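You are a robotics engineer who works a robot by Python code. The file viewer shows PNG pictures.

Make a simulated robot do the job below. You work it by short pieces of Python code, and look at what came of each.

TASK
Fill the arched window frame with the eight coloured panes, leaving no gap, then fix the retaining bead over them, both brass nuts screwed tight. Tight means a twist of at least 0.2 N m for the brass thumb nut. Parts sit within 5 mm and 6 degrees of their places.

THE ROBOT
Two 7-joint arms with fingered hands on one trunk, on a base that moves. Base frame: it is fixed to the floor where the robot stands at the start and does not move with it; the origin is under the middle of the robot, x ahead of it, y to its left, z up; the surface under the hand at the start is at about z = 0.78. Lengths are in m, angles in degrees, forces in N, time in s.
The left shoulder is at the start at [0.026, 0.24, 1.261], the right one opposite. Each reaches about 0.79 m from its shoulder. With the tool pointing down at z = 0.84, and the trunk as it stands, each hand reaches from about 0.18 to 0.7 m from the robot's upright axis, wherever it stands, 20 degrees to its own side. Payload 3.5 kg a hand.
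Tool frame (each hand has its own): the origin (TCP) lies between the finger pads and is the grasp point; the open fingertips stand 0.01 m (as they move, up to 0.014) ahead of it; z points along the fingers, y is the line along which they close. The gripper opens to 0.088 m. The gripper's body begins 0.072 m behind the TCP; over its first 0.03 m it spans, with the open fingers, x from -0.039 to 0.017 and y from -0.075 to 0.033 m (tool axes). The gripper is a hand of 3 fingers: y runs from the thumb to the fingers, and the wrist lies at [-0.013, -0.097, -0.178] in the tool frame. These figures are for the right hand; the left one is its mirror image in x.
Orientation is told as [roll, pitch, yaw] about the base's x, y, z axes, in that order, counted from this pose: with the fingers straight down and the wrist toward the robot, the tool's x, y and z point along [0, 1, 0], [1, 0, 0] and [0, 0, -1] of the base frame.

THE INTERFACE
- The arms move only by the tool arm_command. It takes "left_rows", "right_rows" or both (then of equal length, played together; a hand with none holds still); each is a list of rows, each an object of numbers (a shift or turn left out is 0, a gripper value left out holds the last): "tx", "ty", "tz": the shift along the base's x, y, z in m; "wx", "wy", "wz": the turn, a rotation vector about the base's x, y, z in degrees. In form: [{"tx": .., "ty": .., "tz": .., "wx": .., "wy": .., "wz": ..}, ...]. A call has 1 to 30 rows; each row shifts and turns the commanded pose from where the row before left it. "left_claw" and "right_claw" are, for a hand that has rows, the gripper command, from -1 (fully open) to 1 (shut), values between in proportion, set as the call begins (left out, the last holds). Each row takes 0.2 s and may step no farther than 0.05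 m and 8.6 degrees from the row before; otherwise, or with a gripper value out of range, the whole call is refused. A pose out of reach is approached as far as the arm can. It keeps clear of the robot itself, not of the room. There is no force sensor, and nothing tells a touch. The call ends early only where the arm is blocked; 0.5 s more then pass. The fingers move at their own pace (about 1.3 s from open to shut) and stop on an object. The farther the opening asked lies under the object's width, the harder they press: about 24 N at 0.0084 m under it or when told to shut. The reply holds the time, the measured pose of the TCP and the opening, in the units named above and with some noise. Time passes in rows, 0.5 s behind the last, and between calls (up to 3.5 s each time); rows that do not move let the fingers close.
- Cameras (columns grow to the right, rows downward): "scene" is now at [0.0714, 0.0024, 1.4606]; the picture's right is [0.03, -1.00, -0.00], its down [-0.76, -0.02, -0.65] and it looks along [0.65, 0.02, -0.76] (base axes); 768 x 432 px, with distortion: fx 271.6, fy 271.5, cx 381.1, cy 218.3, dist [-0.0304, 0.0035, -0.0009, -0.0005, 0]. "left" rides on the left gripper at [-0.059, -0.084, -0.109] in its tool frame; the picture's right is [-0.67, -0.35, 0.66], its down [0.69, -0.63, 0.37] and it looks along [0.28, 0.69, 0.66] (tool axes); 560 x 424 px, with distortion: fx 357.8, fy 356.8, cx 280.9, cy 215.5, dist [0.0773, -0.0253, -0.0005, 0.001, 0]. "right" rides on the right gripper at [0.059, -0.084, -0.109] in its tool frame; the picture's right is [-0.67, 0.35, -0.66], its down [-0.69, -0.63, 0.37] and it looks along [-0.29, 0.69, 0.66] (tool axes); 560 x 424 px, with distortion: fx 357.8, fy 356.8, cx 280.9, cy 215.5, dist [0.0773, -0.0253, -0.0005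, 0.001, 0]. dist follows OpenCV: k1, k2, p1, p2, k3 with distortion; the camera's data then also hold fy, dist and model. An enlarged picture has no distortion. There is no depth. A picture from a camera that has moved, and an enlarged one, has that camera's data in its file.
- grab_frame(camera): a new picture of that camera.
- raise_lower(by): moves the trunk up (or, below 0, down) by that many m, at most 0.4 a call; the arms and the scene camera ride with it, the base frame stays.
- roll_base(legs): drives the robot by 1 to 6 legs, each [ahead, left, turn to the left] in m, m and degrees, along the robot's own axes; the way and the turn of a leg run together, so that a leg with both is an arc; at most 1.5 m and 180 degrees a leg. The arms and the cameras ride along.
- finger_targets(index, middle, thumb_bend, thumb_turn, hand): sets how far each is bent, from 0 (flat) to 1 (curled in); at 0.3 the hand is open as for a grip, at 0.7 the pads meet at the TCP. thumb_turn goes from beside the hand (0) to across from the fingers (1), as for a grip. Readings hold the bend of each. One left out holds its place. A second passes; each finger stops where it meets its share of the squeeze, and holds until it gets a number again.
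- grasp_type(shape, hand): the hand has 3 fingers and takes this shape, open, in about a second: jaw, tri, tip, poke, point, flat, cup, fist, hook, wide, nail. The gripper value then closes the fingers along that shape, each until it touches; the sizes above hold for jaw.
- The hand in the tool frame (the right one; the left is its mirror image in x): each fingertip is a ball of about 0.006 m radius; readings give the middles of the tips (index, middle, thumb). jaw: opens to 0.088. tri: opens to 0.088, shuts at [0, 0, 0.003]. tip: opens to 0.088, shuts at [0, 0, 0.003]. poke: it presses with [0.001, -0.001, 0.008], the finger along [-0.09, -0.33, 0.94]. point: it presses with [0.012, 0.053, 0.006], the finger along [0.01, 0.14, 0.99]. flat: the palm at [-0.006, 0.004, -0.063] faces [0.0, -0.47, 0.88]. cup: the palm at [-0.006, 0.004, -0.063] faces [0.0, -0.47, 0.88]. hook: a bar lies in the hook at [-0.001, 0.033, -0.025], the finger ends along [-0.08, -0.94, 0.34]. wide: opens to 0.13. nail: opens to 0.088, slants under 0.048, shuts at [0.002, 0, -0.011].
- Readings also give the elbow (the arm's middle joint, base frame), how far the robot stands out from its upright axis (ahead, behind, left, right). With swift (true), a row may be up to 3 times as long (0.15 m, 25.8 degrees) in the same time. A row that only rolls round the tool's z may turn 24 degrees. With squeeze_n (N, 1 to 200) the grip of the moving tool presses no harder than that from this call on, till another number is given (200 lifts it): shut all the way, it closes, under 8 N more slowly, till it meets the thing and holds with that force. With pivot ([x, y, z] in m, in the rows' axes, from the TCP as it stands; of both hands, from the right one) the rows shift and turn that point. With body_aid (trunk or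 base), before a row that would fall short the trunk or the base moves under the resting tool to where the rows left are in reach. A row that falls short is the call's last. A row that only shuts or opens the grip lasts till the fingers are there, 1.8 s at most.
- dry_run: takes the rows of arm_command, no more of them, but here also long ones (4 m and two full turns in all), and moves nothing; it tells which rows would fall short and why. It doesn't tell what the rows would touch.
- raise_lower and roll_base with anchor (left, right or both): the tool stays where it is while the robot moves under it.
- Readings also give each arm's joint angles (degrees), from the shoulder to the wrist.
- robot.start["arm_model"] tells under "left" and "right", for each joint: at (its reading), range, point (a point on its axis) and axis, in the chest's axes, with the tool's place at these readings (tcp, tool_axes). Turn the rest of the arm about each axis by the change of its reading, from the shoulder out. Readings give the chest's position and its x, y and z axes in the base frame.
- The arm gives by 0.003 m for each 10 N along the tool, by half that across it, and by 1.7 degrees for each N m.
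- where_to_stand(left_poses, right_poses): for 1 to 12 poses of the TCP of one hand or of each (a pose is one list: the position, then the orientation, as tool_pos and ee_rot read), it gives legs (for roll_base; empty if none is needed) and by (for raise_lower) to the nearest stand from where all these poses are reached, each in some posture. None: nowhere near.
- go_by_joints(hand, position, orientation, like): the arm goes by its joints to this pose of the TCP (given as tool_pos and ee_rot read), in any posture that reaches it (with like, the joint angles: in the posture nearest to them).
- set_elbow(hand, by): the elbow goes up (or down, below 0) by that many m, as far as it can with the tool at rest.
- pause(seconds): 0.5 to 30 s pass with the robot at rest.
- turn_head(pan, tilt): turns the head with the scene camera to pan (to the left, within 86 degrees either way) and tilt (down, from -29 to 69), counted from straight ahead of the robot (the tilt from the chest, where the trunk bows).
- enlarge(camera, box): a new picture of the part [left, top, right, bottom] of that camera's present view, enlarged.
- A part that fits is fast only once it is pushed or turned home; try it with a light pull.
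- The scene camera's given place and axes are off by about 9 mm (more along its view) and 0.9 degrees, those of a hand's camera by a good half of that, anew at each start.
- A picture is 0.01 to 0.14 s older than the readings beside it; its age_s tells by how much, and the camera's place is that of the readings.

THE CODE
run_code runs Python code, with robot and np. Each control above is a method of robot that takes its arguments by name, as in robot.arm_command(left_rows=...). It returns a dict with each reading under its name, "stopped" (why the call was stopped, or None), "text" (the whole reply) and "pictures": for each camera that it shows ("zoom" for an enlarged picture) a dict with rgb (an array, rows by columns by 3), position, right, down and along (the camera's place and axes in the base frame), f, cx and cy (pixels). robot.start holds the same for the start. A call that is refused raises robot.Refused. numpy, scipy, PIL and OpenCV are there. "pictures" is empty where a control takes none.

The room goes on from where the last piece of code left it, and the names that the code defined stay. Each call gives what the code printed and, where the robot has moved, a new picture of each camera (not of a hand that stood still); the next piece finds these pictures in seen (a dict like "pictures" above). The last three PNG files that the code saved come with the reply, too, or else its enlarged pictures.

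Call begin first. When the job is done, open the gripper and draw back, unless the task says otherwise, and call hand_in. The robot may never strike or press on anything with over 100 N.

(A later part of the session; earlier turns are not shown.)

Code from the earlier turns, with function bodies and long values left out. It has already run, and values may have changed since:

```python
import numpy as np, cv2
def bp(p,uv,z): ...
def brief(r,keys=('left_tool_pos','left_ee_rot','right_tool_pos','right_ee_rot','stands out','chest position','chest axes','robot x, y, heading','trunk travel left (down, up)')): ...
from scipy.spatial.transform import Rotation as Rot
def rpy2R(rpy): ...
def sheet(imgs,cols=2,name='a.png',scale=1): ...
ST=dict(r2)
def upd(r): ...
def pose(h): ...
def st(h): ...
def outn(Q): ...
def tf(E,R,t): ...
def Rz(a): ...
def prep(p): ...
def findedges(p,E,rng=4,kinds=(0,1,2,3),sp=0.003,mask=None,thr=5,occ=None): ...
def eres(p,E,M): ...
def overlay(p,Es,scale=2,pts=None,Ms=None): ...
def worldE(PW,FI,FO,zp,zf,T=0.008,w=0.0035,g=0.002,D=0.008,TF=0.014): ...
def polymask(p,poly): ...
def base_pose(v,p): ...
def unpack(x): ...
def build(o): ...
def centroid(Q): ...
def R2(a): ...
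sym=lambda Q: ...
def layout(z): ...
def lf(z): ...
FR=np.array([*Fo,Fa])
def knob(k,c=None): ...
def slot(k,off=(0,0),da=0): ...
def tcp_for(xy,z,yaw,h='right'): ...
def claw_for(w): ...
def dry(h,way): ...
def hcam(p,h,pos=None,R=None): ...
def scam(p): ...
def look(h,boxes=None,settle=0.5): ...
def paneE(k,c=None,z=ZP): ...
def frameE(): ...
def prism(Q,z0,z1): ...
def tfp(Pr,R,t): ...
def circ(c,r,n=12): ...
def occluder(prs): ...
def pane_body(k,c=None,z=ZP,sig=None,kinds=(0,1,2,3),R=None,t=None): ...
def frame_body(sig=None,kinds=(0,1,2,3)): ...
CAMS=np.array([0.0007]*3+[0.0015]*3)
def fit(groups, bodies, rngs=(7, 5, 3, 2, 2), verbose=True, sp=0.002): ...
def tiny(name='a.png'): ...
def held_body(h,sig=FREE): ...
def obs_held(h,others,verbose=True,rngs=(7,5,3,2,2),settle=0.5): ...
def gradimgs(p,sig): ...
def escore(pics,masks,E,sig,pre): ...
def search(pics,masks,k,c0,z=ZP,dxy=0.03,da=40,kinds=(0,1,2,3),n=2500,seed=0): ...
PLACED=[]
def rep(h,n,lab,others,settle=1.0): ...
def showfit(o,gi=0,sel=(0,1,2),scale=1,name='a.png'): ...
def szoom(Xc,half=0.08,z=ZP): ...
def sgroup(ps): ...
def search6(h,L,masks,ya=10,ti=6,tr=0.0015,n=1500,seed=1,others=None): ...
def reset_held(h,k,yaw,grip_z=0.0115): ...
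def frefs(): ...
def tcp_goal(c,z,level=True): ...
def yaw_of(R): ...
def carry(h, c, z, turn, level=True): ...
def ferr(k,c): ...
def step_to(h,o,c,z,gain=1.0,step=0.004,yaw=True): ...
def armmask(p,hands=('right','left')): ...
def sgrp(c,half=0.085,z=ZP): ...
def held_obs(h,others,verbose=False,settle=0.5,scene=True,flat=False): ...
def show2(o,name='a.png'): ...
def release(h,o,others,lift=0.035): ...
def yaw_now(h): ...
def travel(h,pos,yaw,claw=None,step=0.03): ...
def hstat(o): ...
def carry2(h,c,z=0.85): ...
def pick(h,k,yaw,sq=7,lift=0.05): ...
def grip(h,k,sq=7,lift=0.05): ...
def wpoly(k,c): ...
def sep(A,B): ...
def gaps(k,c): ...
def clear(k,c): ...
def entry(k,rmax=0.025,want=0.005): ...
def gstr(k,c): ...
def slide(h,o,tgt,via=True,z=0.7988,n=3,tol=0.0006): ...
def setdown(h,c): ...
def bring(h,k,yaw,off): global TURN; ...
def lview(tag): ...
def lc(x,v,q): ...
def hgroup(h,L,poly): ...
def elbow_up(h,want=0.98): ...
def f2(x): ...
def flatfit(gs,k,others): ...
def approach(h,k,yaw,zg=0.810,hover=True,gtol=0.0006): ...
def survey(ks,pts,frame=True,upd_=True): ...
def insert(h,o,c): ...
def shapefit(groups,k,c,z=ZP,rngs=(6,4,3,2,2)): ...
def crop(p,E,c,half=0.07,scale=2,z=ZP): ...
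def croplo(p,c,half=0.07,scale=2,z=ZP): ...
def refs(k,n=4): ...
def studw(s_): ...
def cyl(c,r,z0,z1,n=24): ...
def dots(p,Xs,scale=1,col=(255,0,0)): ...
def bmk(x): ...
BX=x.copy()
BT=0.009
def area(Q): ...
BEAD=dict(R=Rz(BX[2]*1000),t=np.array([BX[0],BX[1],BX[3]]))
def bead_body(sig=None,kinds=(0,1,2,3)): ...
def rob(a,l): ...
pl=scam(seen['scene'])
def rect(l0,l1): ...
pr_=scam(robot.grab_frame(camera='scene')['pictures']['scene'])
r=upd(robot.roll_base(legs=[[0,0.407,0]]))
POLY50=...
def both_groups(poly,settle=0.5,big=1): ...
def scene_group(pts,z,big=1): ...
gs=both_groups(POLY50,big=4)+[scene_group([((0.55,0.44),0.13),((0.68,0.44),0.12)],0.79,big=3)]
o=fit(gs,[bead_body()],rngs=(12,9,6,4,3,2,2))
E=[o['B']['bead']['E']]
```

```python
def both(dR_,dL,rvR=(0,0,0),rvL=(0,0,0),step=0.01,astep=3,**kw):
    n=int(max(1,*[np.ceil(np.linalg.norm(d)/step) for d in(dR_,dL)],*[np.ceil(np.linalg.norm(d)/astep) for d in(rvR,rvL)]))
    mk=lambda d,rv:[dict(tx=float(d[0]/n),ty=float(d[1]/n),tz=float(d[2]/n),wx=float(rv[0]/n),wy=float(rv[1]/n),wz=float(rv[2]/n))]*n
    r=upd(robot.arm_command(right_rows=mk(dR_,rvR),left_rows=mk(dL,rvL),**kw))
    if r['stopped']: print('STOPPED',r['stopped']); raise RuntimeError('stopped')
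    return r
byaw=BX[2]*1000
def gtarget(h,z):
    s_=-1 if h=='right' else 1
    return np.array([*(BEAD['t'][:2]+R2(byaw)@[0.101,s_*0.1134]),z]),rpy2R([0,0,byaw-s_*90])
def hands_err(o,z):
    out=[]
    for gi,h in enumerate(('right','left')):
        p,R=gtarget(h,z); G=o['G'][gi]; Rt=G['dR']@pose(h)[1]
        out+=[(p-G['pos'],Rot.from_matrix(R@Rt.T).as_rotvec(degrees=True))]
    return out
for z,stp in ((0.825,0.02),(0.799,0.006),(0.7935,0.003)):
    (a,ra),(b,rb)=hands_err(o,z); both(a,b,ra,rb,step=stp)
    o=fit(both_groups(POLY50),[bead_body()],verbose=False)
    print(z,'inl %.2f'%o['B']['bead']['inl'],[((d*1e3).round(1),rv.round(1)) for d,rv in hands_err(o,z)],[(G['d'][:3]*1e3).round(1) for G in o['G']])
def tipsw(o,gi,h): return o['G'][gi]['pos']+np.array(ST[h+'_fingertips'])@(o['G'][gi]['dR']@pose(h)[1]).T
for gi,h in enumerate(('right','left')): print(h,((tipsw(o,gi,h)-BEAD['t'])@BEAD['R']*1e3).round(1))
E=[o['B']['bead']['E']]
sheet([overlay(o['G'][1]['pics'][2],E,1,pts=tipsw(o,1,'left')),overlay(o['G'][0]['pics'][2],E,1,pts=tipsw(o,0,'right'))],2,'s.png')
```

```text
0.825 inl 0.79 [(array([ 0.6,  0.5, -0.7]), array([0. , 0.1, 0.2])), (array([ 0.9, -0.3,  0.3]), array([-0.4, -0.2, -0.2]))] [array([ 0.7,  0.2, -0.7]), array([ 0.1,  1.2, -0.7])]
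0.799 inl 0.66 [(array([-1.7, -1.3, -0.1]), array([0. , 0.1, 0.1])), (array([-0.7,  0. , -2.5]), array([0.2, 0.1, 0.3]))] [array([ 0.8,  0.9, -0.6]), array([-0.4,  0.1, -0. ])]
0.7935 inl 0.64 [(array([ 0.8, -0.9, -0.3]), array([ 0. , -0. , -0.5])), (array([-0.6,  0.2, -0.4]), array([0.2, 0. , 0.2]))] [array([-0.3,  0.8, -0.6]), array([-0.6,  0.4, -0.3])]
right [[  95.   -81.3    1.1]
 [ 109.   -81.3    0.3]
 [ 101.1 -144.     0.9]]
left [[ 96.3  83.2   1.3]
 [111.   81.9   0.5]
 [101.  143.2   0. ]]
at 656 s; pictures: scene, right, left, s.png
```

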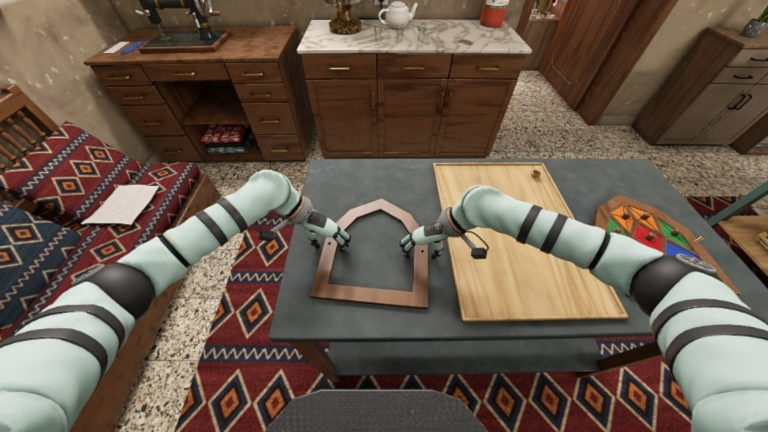

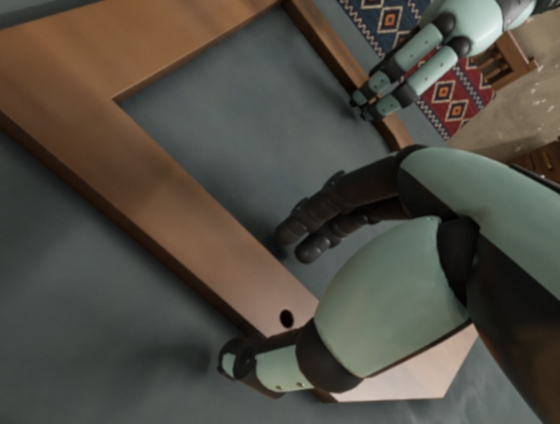

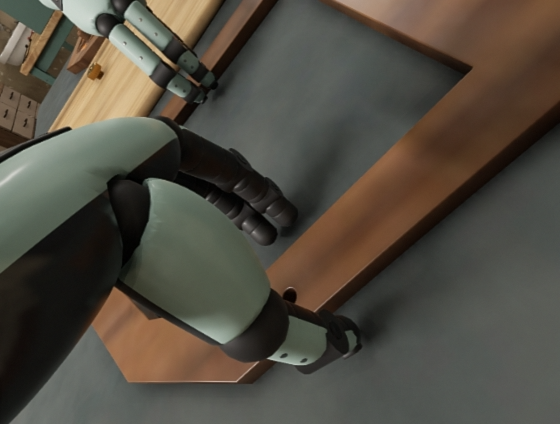

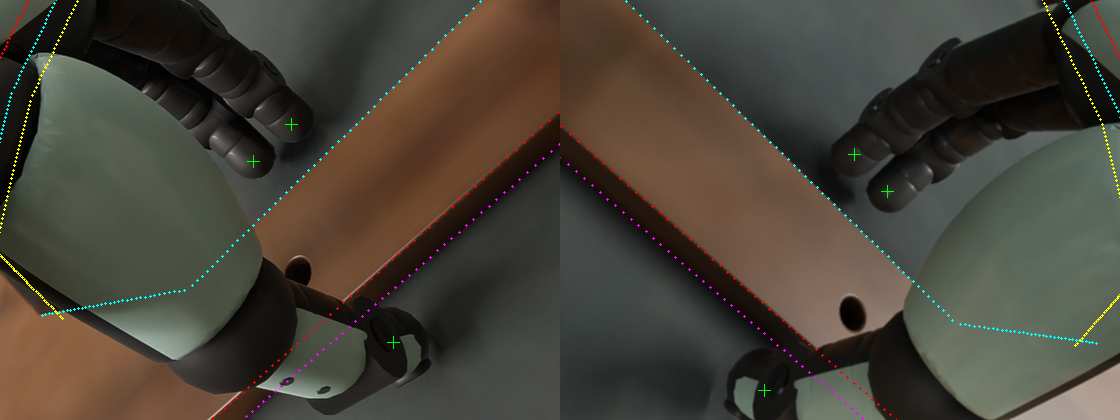

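```python
(a,ra),(b,rb)=hands_err(o,0.7900); both(a,b,ra*0.5,rb*0.5,step=0.002)
o=fit(both_groups(POLY50),[bead_body()],verbose=False)
for gi,h in enumerate(('right','left')): print(h,o['G'][gi]['pos'],((tipsw(o,gi,h)-BEAD['t'])@BEAD['R']*1e3).round(1).tolist())
upd(robot.arm_command(right_rows=[{}],left_rows=[{}],right_claw=1,left_claw=1,squeeze_n=7)); upd(robot.pause(seconds=1))
POLY33=np.array([(225,335),(238,315),(300,312),(314,280),(296,280),(280,268),(262,250),(300,196),(400,141),(570,136),(570,430),(470,330),(350,388),(280,385),(232,358)],float)
BS=np.array([0.002,0.002,0.002,0.02,0.02,0.02])
def bead_obs(others=(),scene=True,settle=0.5,rngs=(8,6,4,3,2,2),bs=BS):
    gs=both_groups(POLY33,settle)
    if scene:
        c=BEAD['t']; gs.append(scene_group([((BEAD['t']+BEAD['R']@[0.055,0,0])[:2],0.13),((BEAD['t']+BEAD['R']@[0.19,0,0])[:2],0.12)],c[2]))
    o=fit(gs,[bead_body(sig=bs)]+list(others),rngs=rngs,verbose=False); b=o['B']['bead']; BEAD.update(R=b['R'],t=b['t']); o['gs']=gs
    print('t',ST['time'],'bead',b['t'],Rot.from_matrix(b['R']).as_euler('xyz',degrees=True).round(2),'inl',{n:round(float(v['inl']),2) for n,v in o['B'].items() if v['n']>20},'cams',[(G['d'][:3]*1e3).round(1).tolist() for G in o['G']])
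    for gi,h in enumerate(('right','left')): print('   ',h,ST[h+'_gripper_width'],((tipsw(o,gi,h)-BEAD['t'])@BEAD['R']*1e3).round(1).tolist())
    return o
def showb(o,name='s.png'):
    E=[b['E'] for n,b in o['B'].items() if n in('bead','F')]
    sheet([overlay(o['G'][1]['pics'][2],E,1,pts=tipsw(o,1,'left')),overlay(o['G'][0]['pics'][2],E,1,pts=tipsw(o,0,'right'))]+[overlay(q,E,1) for q in o['G'][2]['pics']],2,name)
o=bead_obs(); showb(o)
```

```text
right [0.5941 0.3279 0.7894] [[95.8, -81.4, -3.2], [109.8, -81.6, -4.1], [101.2, -144.2, -3.6]]
left [0.602  0.5537 0.7898] [[95.3, 83.2, -2.9], [110.0, 82.0, -3.7], [99.9, 143.2, -4.0]]
t 660.2 bead [0.4977 0.4435 0.7906] [-0.12 -0.04 -2.05] inl {'bead': 0.84} cams [[0.0, 0.1, -0.6], [-0.2, 0.2, 0.6], [0.3, -0.5, -0.1]]
    right 0.0288 [[95.5, -92.6, -4.2], [108.7, -92.2, -4.0], [100.1, -132.9, -4.5]]
    left 0.0299 [[95.3, 93.8, -3.0], [109.5, 94.0, -2.7], [101.0, 134.5, -1.5]]
at 660 s; pictures: scene, right, left, s.png
```

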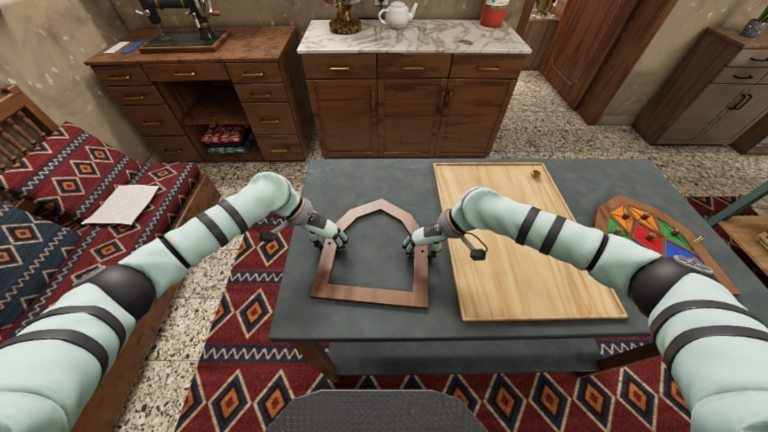

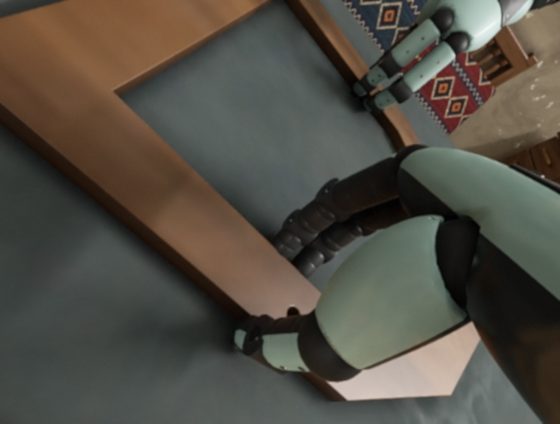

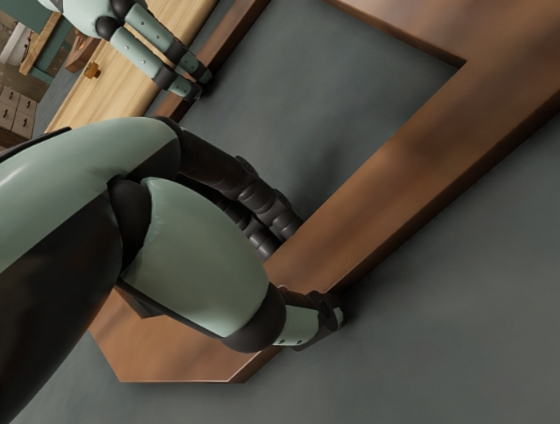

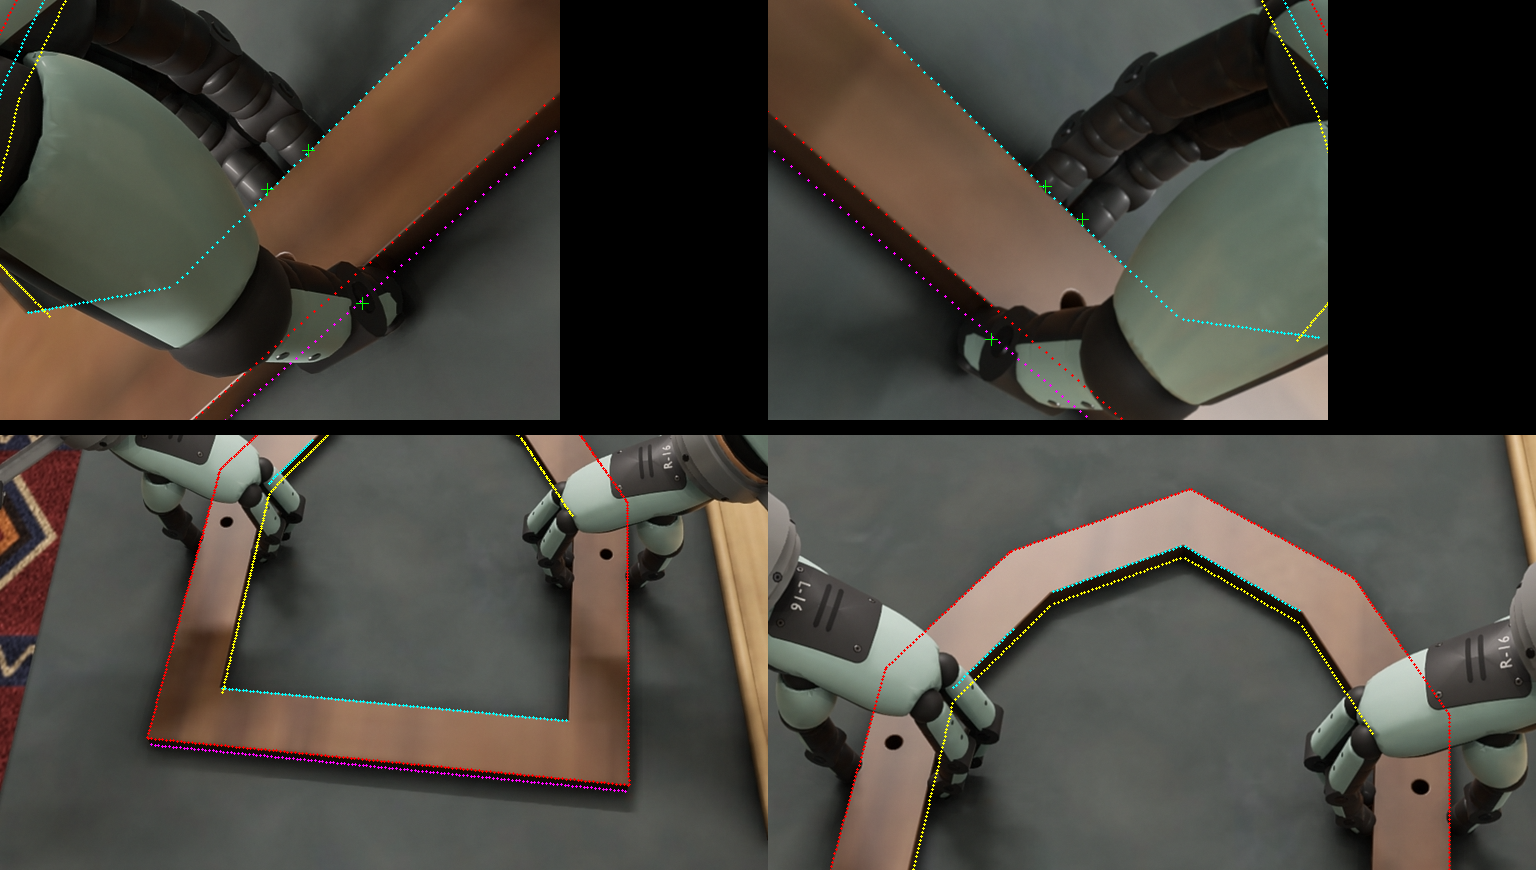

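```python
upd(robot.arm_command(right_rows=[{}],left_rows=[{}],right_claw=1,left_claw=1,squeeze_n=12))
def bmove(dp=(0,0,0),dyaw=0,step=0.004,droll=0,dpitch=0):
    dp=np.array(dp,float); c=BEAD['t']+BEAD['R']@[0.1137,0,0]; ya=Rot.from_matrix(BEAD['R']).as_euler('xyz',degrees=True)[2]
    rv=Rz(ya)@np.array([droll,dpitch,dyaw],float); dR=Rot.from_rotvec(rv,degrees=True).as_matrix()
    ds=[dp+dR@(pose(h)[0]-c)-(pose(h)[0]-c) for h in('right','left')]
    both(ds[0],ds[1],rv,rv,step=step,astep=1.0)
    BEAD['t']=c+dp+dR@(BEAD['t']-c); BEAD['R']=dR@BEAD['R']
o=bead_obs()
bmove((0,0,0.008),step=0.002)
o=bead_obs(); o=bead_obs(settle=4); o=bead_obs(settle=6); showb(o)
```

```text
t 661.3 bead [0.4977 0.4434 0.7906] [-0.07 -0.04 -2.02] inl {'bead': 0.83} cams [[0.1, 0.1, -0.7], [-0.2, 0.2, 0.6], [0.3, -0.5, 0.1]]
    right 0.0276 [[95.5, -92.6, -4.4], [110.9, -92.6, -4.4], [100.1, -132.7, -4.4]]
    left 0.0278 [[94.8, 94.2, -3.0], [109.7, 94.0, -2.7], [101.1, 134.5, -1.5]]
t 662.9 bead [0.4972 0.443  0.8001] [-0.38  1.13 -1.86] inl {'bead': 0.87} cams [[0.6, 0.2, -0.6], [-0.5, 0.0, 0.4], [-0.1, -0.4, 0.0]]
    right 0.0273 [[95.4, -92.9, -4.9], [110.8, -92.9, -4.6], [100.3, -132.9, -3.5]]
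    left 0.0278 [[94.7, 93.5, -3.8], [109.2, 94.2, -3.0], [100.7, 134.7, -1.8]]
t 666.9 bead [0.4969 0.4427 0.7998] [-0.29  0.7  -1.87] inl {'bead': 0.86} cams [[0.5, 0.1, -0.4], [-0.4, 0.2, 0.2], [-0.1, -0.5, 0.3]]
    right 0.0273 [[95.5, -92.8, -5.0], [110.1, -92.7, -4.5], [99.8, -133.5, -4.2]]
    left 0.0282 [[94.9, 93.5, -4.3], [110.0, 93.5, -4.1], [99.6, 134.0, -2.3]]
t 672.9 bead [0.4969 0.443  0.7996] [-0.26  0.63 -2.04] inl {'bead': 0.88} cams [[0.5, 0.2, -0.3], [-0.4, 0.1, 0.2], [-0.1, -0.5, 0.3]]
    right 0.0273 [[95.6, -92.7, -5.0], [110.2, -92.6, -4.6], [99.0, -132.5, -4.4]]
    left 0.0282 [[94.7, 93.4, -4.3], [109.8, 93.5, -4.1], [99.5, 135.2, -2.5]]
at 673 s; pictures: scene, right, left, s.png
```

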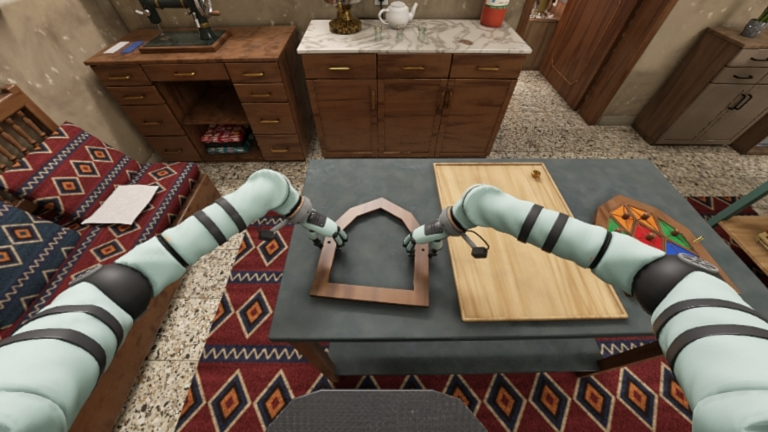

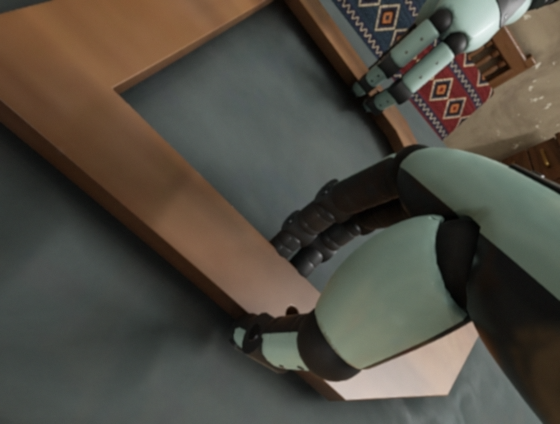

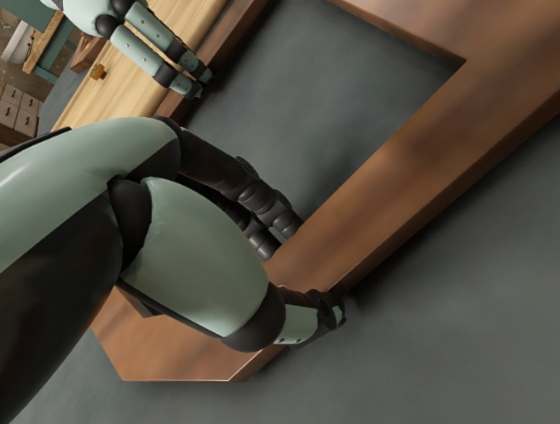

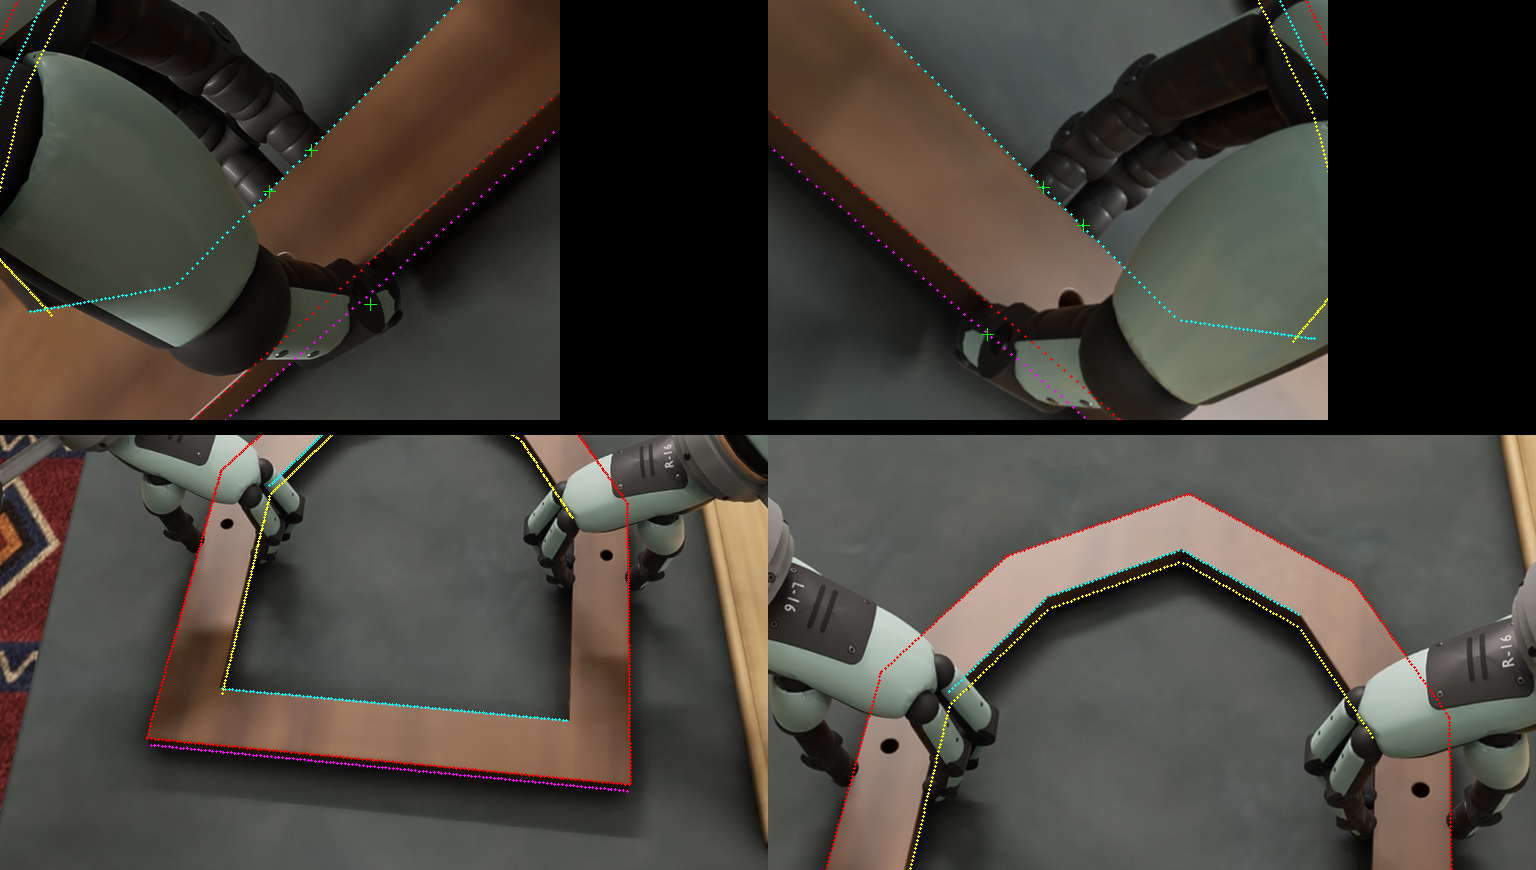

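```python
bmove((0,0,0.06),step=0.008); bmove((0.008,0,0),dyaw=4.6); o=bead_obs()
def broll(leg):
    p0=(pose('right')[0]+pose('left')[0])/2; v0=pose('left')[0]-pose('right')[0]; h0=ST['robot x, y, heading'][2]
    r=upd(robot.roll_base(legs=[leg])); print('stopped',r['stopped'],r['robot x, y, heading']); upd(robot.pause(seconds=1.0))
    p1=(pose('right')[0]+pose('left')[0])/2; dR=Rz(ST['robot x, y, heading'][2]-h0)
    BEAD['t']=p1+dR@(BEAD['t']-p0); BEAD['R']=dR@BEAD['R']
broll([0,-0.30,0]); o=bead_obs(); showb(o)
```

```text
t 676.9 bead [0.5059 0.4348 0.8597] [-0.18  0.66  2.39] inl {'bead': 0.9} cams [[-0.2, 0.1, -0.2], [0.0, 0.0, -0.1], [0.2, -0.4, 0.5]]
    right 0.0275 [[95.9, -92.7, -4.4], [110.3, -93.3, -4.5], [100.1, -134.3, -3.8]]
    left 0.0283 [[95.6, 92.6, -4.9], [110.1, 94.1, -4.5], [100.3, 134.4, -3.0]]
stopped None [0.1315, 0.1111, 3.5]
t 680.8 bead [0.5234 0.1438 0.8598] [-0.12  0.62  2.41] inl {'bead': 0.9} cams [[-0.2, -0.2, 0.1], [0.1, 0.2, -0.1], [0.1, 0.0, 0.2]]
    right 0.0274 [[96.5, -94.7, -4.2], [110.7, -93.8, -3.5], [100.3, -134.7, -2.7]]
    left 0.0282 [[95.1, 95.0, -3.2], [109.4, 94.6, -3.4], [99.3, 135.4, -3.0]]
at 681 s; pictures: scene, right, left, s.png
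```

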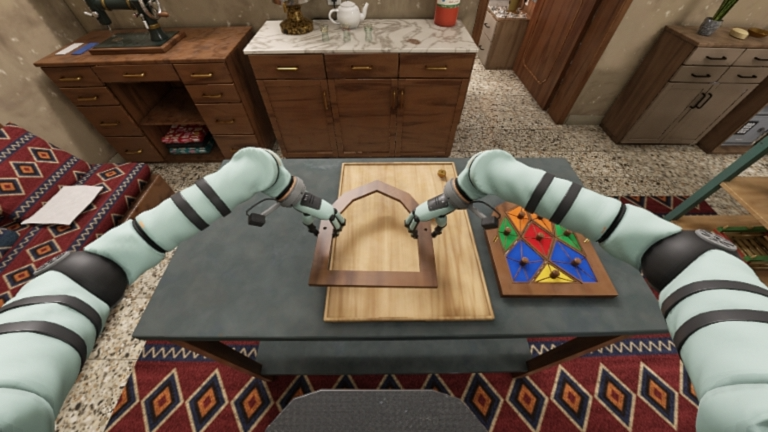

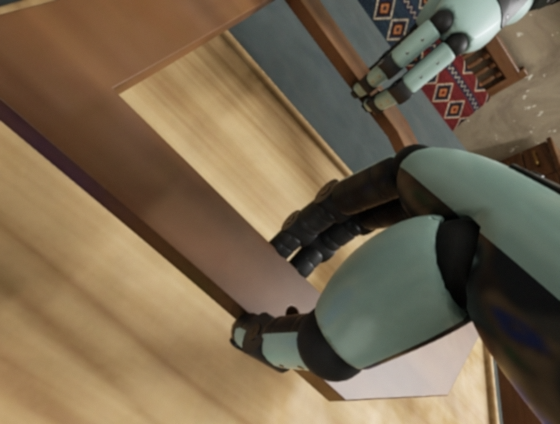

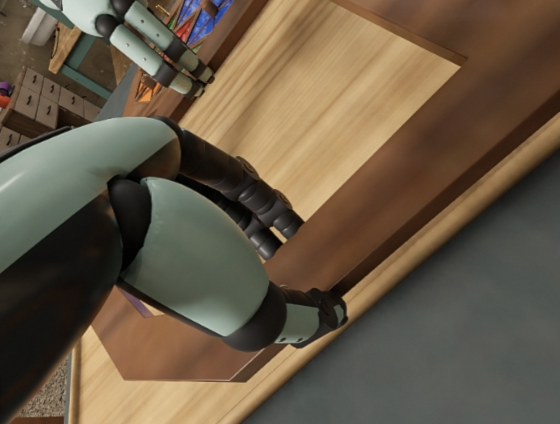

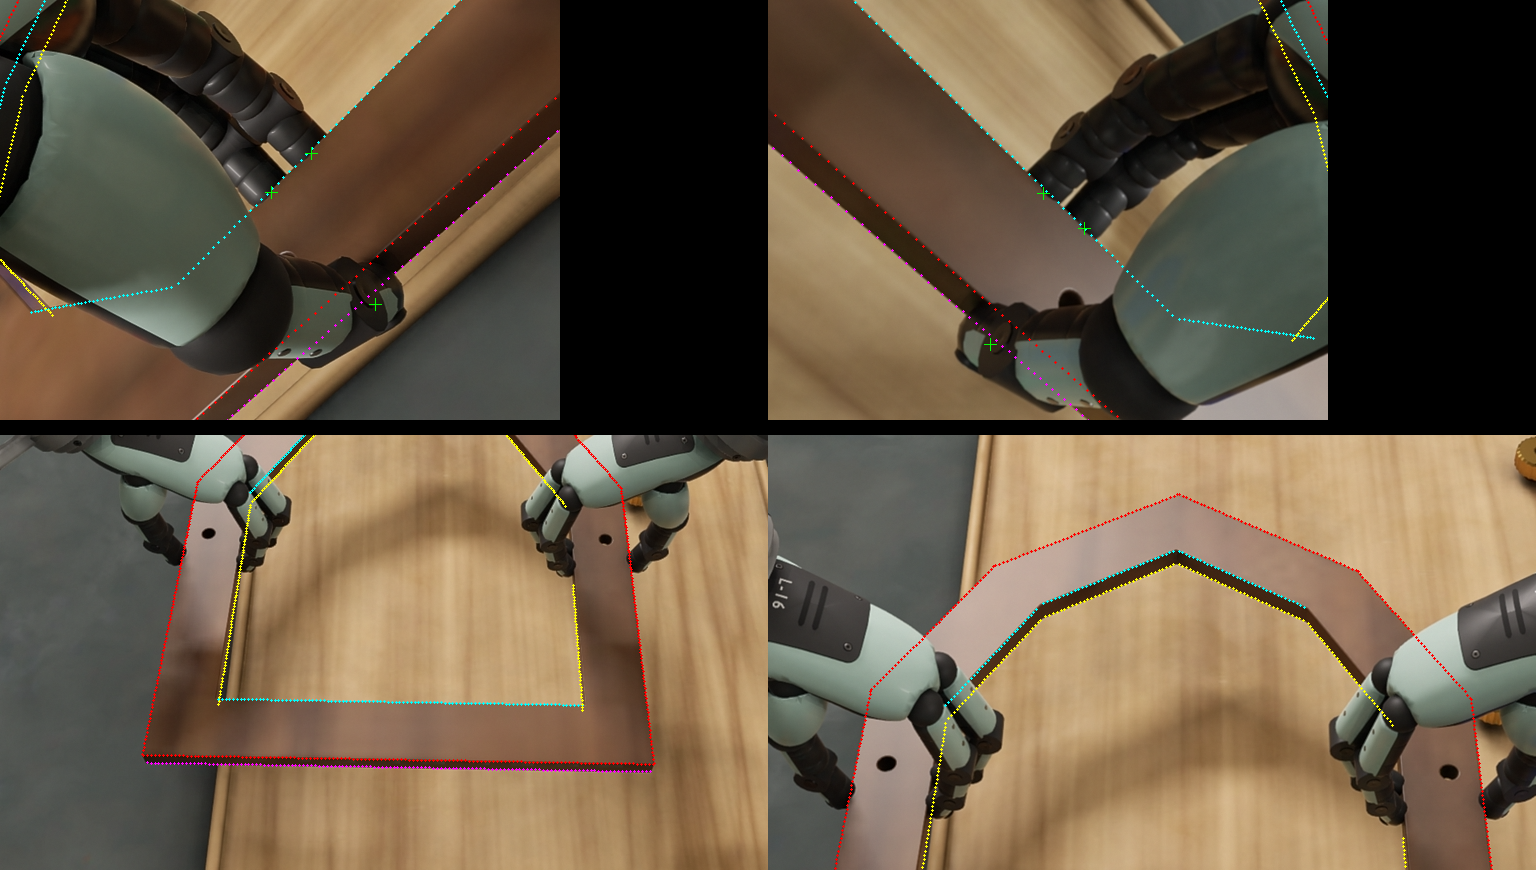

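```python
broll([0,-0.424,0])
def frefs2(): return [frame_body(kinds=(0,1))]+[pane_body(j,kinds=(2,3)) for j in PLACED]
def holes_err():
    out=[]
    for s_ in(-1,1):
        Hh=BEAD['t']+BEAD['R']@[0.1137,s_*0.1172,-BT]; out.append(np.r_[(Hh[:2]-studw(s_))*1e3,(Hh[2]-0.8212)*1e3])
    return np.array(out)
def studw(s_): return np.array([*(FR[:2]+R2(FR[2])@[0.1137,s_*0.1172])])
o=bead_obs(frefs2()); print('hole bottom - stud top (right,left)',holes_err().round(1).tolist()); showb(o)
```

```text
stopped None [0.1546, -0.308, 3.3]
t 685.0 bead [ 0.5482 -0.2758  0.8576] [-0.26 -0.33  2.32] inl {'bead': 0.85, 'F': 0.83, 'B2': 0.92, 'G2': 0.77, 'O1': 1.0, 'O2': 0.92, 'G1': 0.73, 'B1': 0.85, 'R': 0.63, 'Y': 0.82} cams [[-0.0, 0.4, -0.1], [-0.5, 1.0, 0.6], [-0.3, -0.0, 0.2]]
    right 0.0273 [[95.5, -93.4, -3.4], [109.7, -92.5, -2.9], [99.3, -133.4, -2.0]]
    left 0.0275 [[96.4, 93.9, -3.8], [109.3, 92.4, -2.8], [99.9, 134.6, -2.5]]
hole bottom - stud top (right,left) [[-4.0, -6.9, 28.6], [-3.0, -6.9, 27.5]]
at 685 s; pictures: scene, right, left, s.png
```

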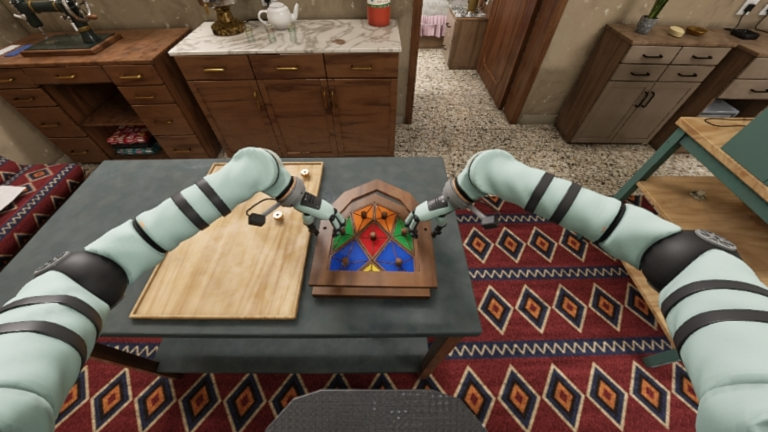

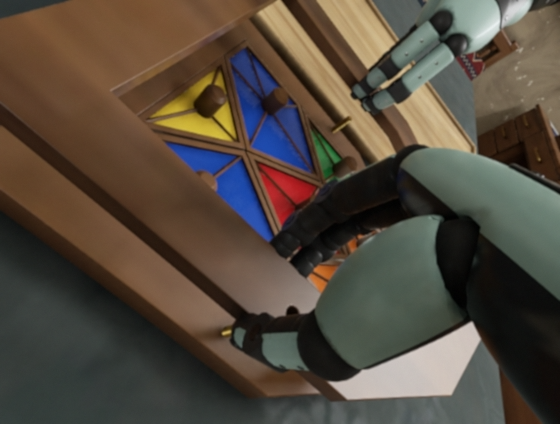

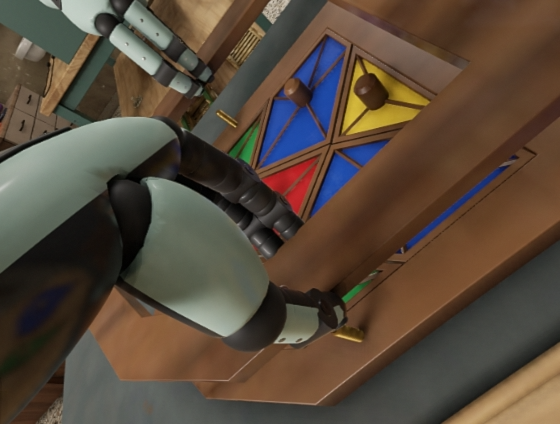

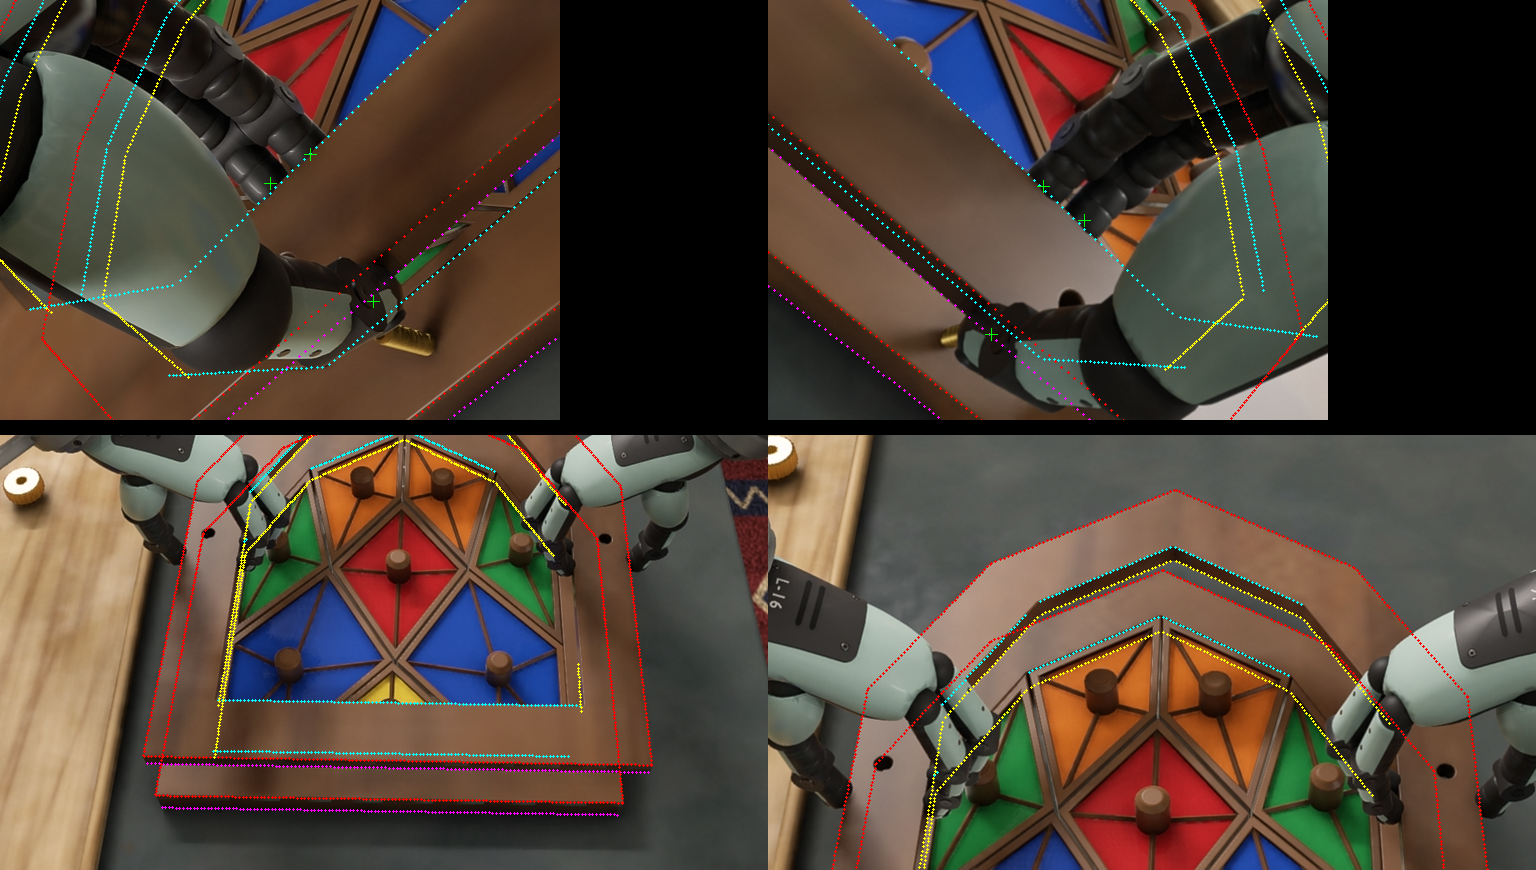

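```python
def bservo(zt,gain=1.0,step=0.003,lvl=True):
    e=holes_err(); m=e.mean(0); eu=Rot.from_matrix(BEAD['R']).as_euler('xyz',degrees=True)
    bmove(np.array([-m[0]*gain,-m[1]*gain,zt-m[2]])/1e3,dyaw=(FR[2]-eu[2])*gain,step=step,droll=-eu[0]*gain if lvl else 0)
    o=bead_obs(frefs2()); print('  => holes',holes_err().round(1).tolist()); return o
o=bservo(10,step=0.004)
for i in range(4):
    o=bservo(2.5,gain=0.8,step=0.002)
    if np.linalg.norm(holes_err()[:,:2],axis=1).max()<0.6: break
showb(o)
```

```text
t 687.0 bead [ 0.5513 -0.2693  0.84  ] [ 0.   -0.32  2.47] inl {'bead': 0.82, 'F': 0.82, 'B2': 0.91, 'G2': 0.93, 'O1': 0.95, 'O2': 0.94, 'G1': 0.82, 'B1': 0.93, 'R': 0.68, 'Y': 0.71} cams [[0.2, -0.2, -0.5], [-0.4, 0.9, 0.6], [0.0, 0.0, -0.1]]
    right 0.0273 [[96.5, -95.0, -4.5], [110.7, -94.1, -4.1], [100.2, -135.0, -3.0]]
    left 0.0275 [[96.8, 95.1, -4.1], [109.8, 93.5, -3.2], [100.5, 135.8, -3.1]]
  => holes [[-0.6, -0.1, 10.4], [-0.2, -0.1, 10.4]]
t 688.8 bead [ 0.5524 -0.2704  0.8321] [ 0.15 -0.08  2.72] inl {'bead': 0.8, 'F': 0.83, 'B2': 0.91, 'G2': 0.89, 'O1': 0.93, 'O2': 0.96, 'G1': 0.74, 'B1': 0.92, 'R': 0.68, 'Y': 0.68} cams [[0.9, 0.7, 0.0], [-0.3, 0.7, 1.0], [0.1, 0.0, -0.1]]
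    right 0.0279 [[95.5, -93.9, -4.2], [110.7, -93.7, -2.9], [100.9, -133.6, -2.6]]
    left 0.0276 [[95.7, 95.1, -4.0], [108.6, 94.2, -3.1], [99.2, 135.8, -2.7]]
  => holes [[0.9, -0.6, 1.8], [0.3, -0.6, 2.4]]
t 689.8 bead [ 0.5516 -0.269   0.8329] [0.18 0.08 2.41] inl {'bead': 0.81, 'F': 0.85, 'B2': 0.91, 'G2': 0.83, 'O1': 0.89, 'O2': 0.96, 'G1': 0.78, 'B1': 0.92, 'R': 0.66, 'Y': 0.69} cams [[0.2, 1.4, -0.8], [-1.0, 1.7, 0.2], [0.2, 0.0, -0.3]]
    right 0.0281 [[96.4, -94.9, -3.8], [110.2, -92.5, -3.2], [100.7, -135.0, -2.0]]
    left 0.0276 [[95.9, 94.7, -3.3], [108.7, 93.9, -2.4], [100.0, 135.9, -0.8]]
  => holes [[-0.5, 0.1, 2.1], [0.2, 0.1, 2.9]]
at 690 s; pictures: scene, right, left, s.png
```

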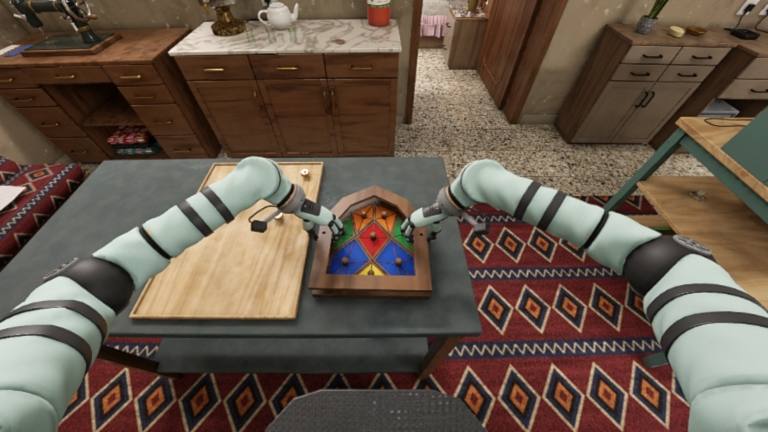

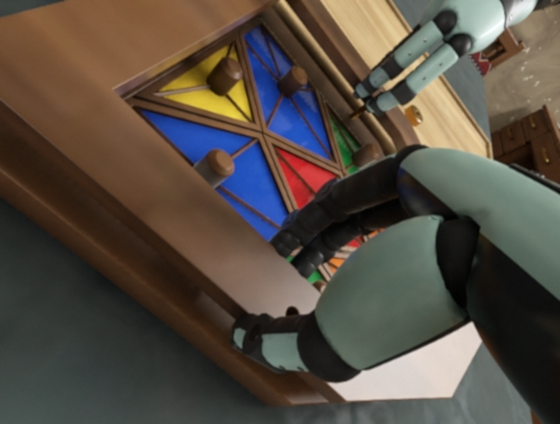

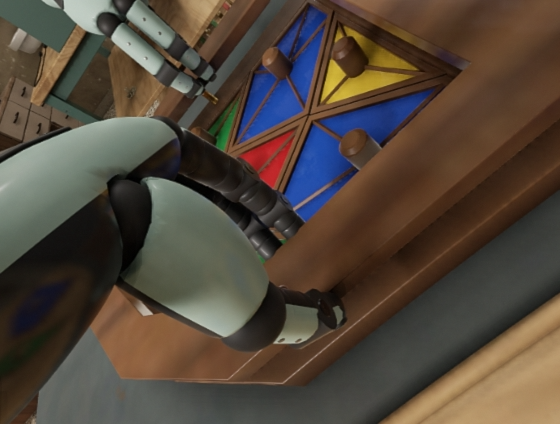

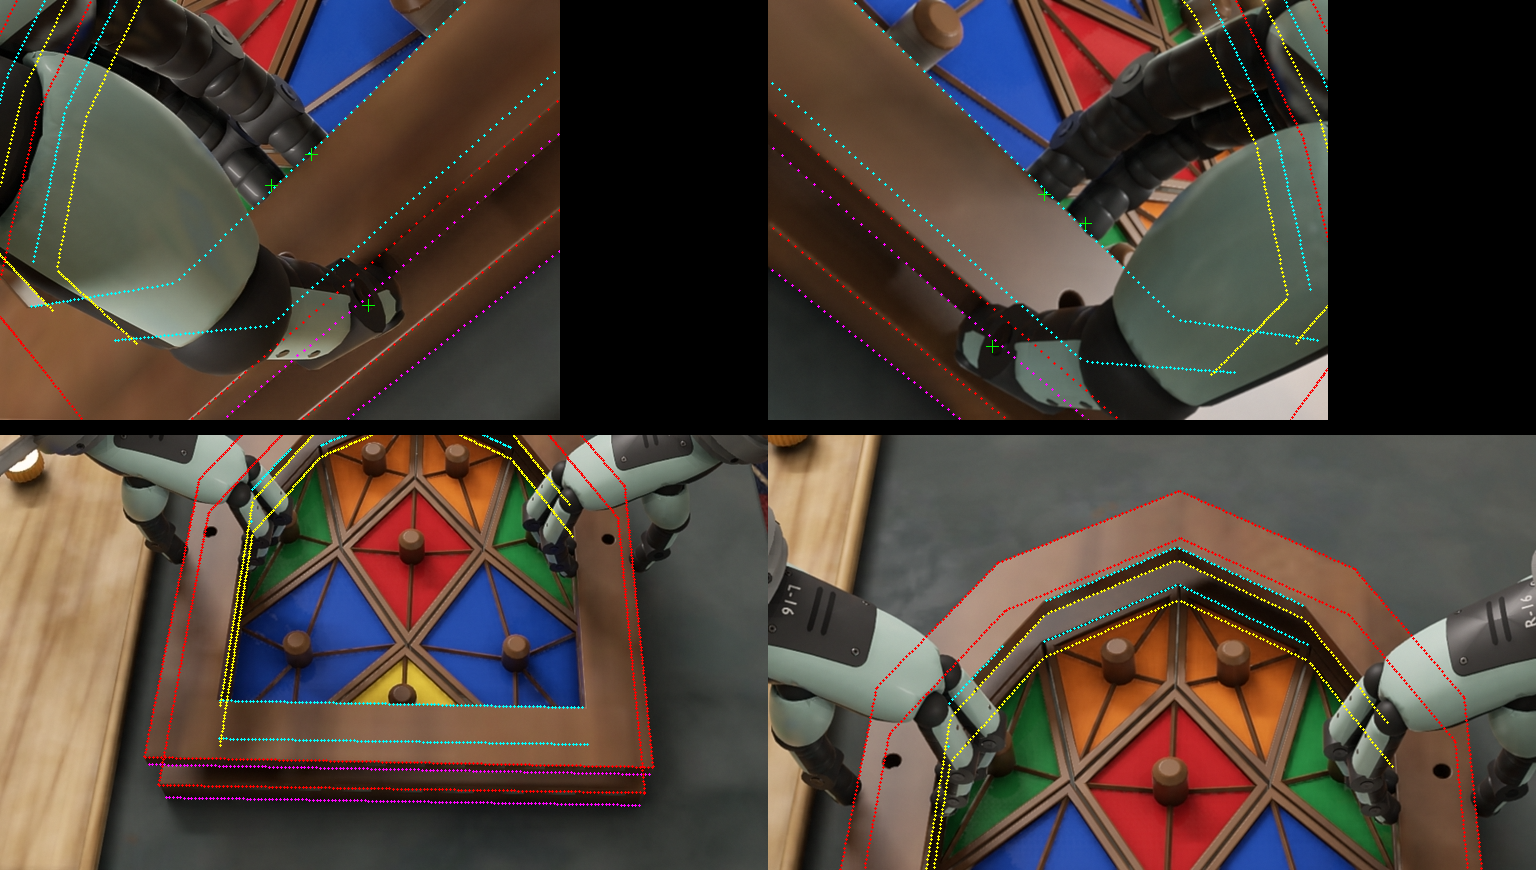

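```python
o=bservo(-2.0,gain=0.5,step=0.001)
def holezoom(name='s.png'):
    ims=[]
    for s_ in(1,-1):
        Hh=BEAD['t']+BEAD['R']@[0.1137,s_*0.1172,0]; ims.append(szoom(Hh[:2],0.03,Hh[2])['rgb'])
    sheet(ims,2,name)
holezoom()
```

```text
t 691.7 bead [ 0.5517 -0.2689  0.8276] [ 0.04 -0.28  2.53] inl {'bead': 0.81, 'F': 0.75, 'B2': 0.91, 'G2': 0.82, 'O1': 0.83, 'O2': 0.86, 'G1': 0.87, 'B1': 0.91, 'R': 0.69, 'Y': 0.69} cams [[0.1, 0.5, -0.4], [-0.3, 1.5, 0.7], [0.2, 0.0, -0.2]]
    right 0.0281 [[94.9, -92.9, -4.0], [108.8, -91.3, -3.5], [99.3, -133.8, -2.3]]
    left 0.0276 [[96.3, 94.5, -3.1], [108.8, 93.4, -3.1], [100.3, 135.4, -1.8]]
  => holes [[-0.1, 0.5, -2.1], [0.1, 0.5, -1.9]]
at 692 s; pictures: scene, right, left, s.png
```

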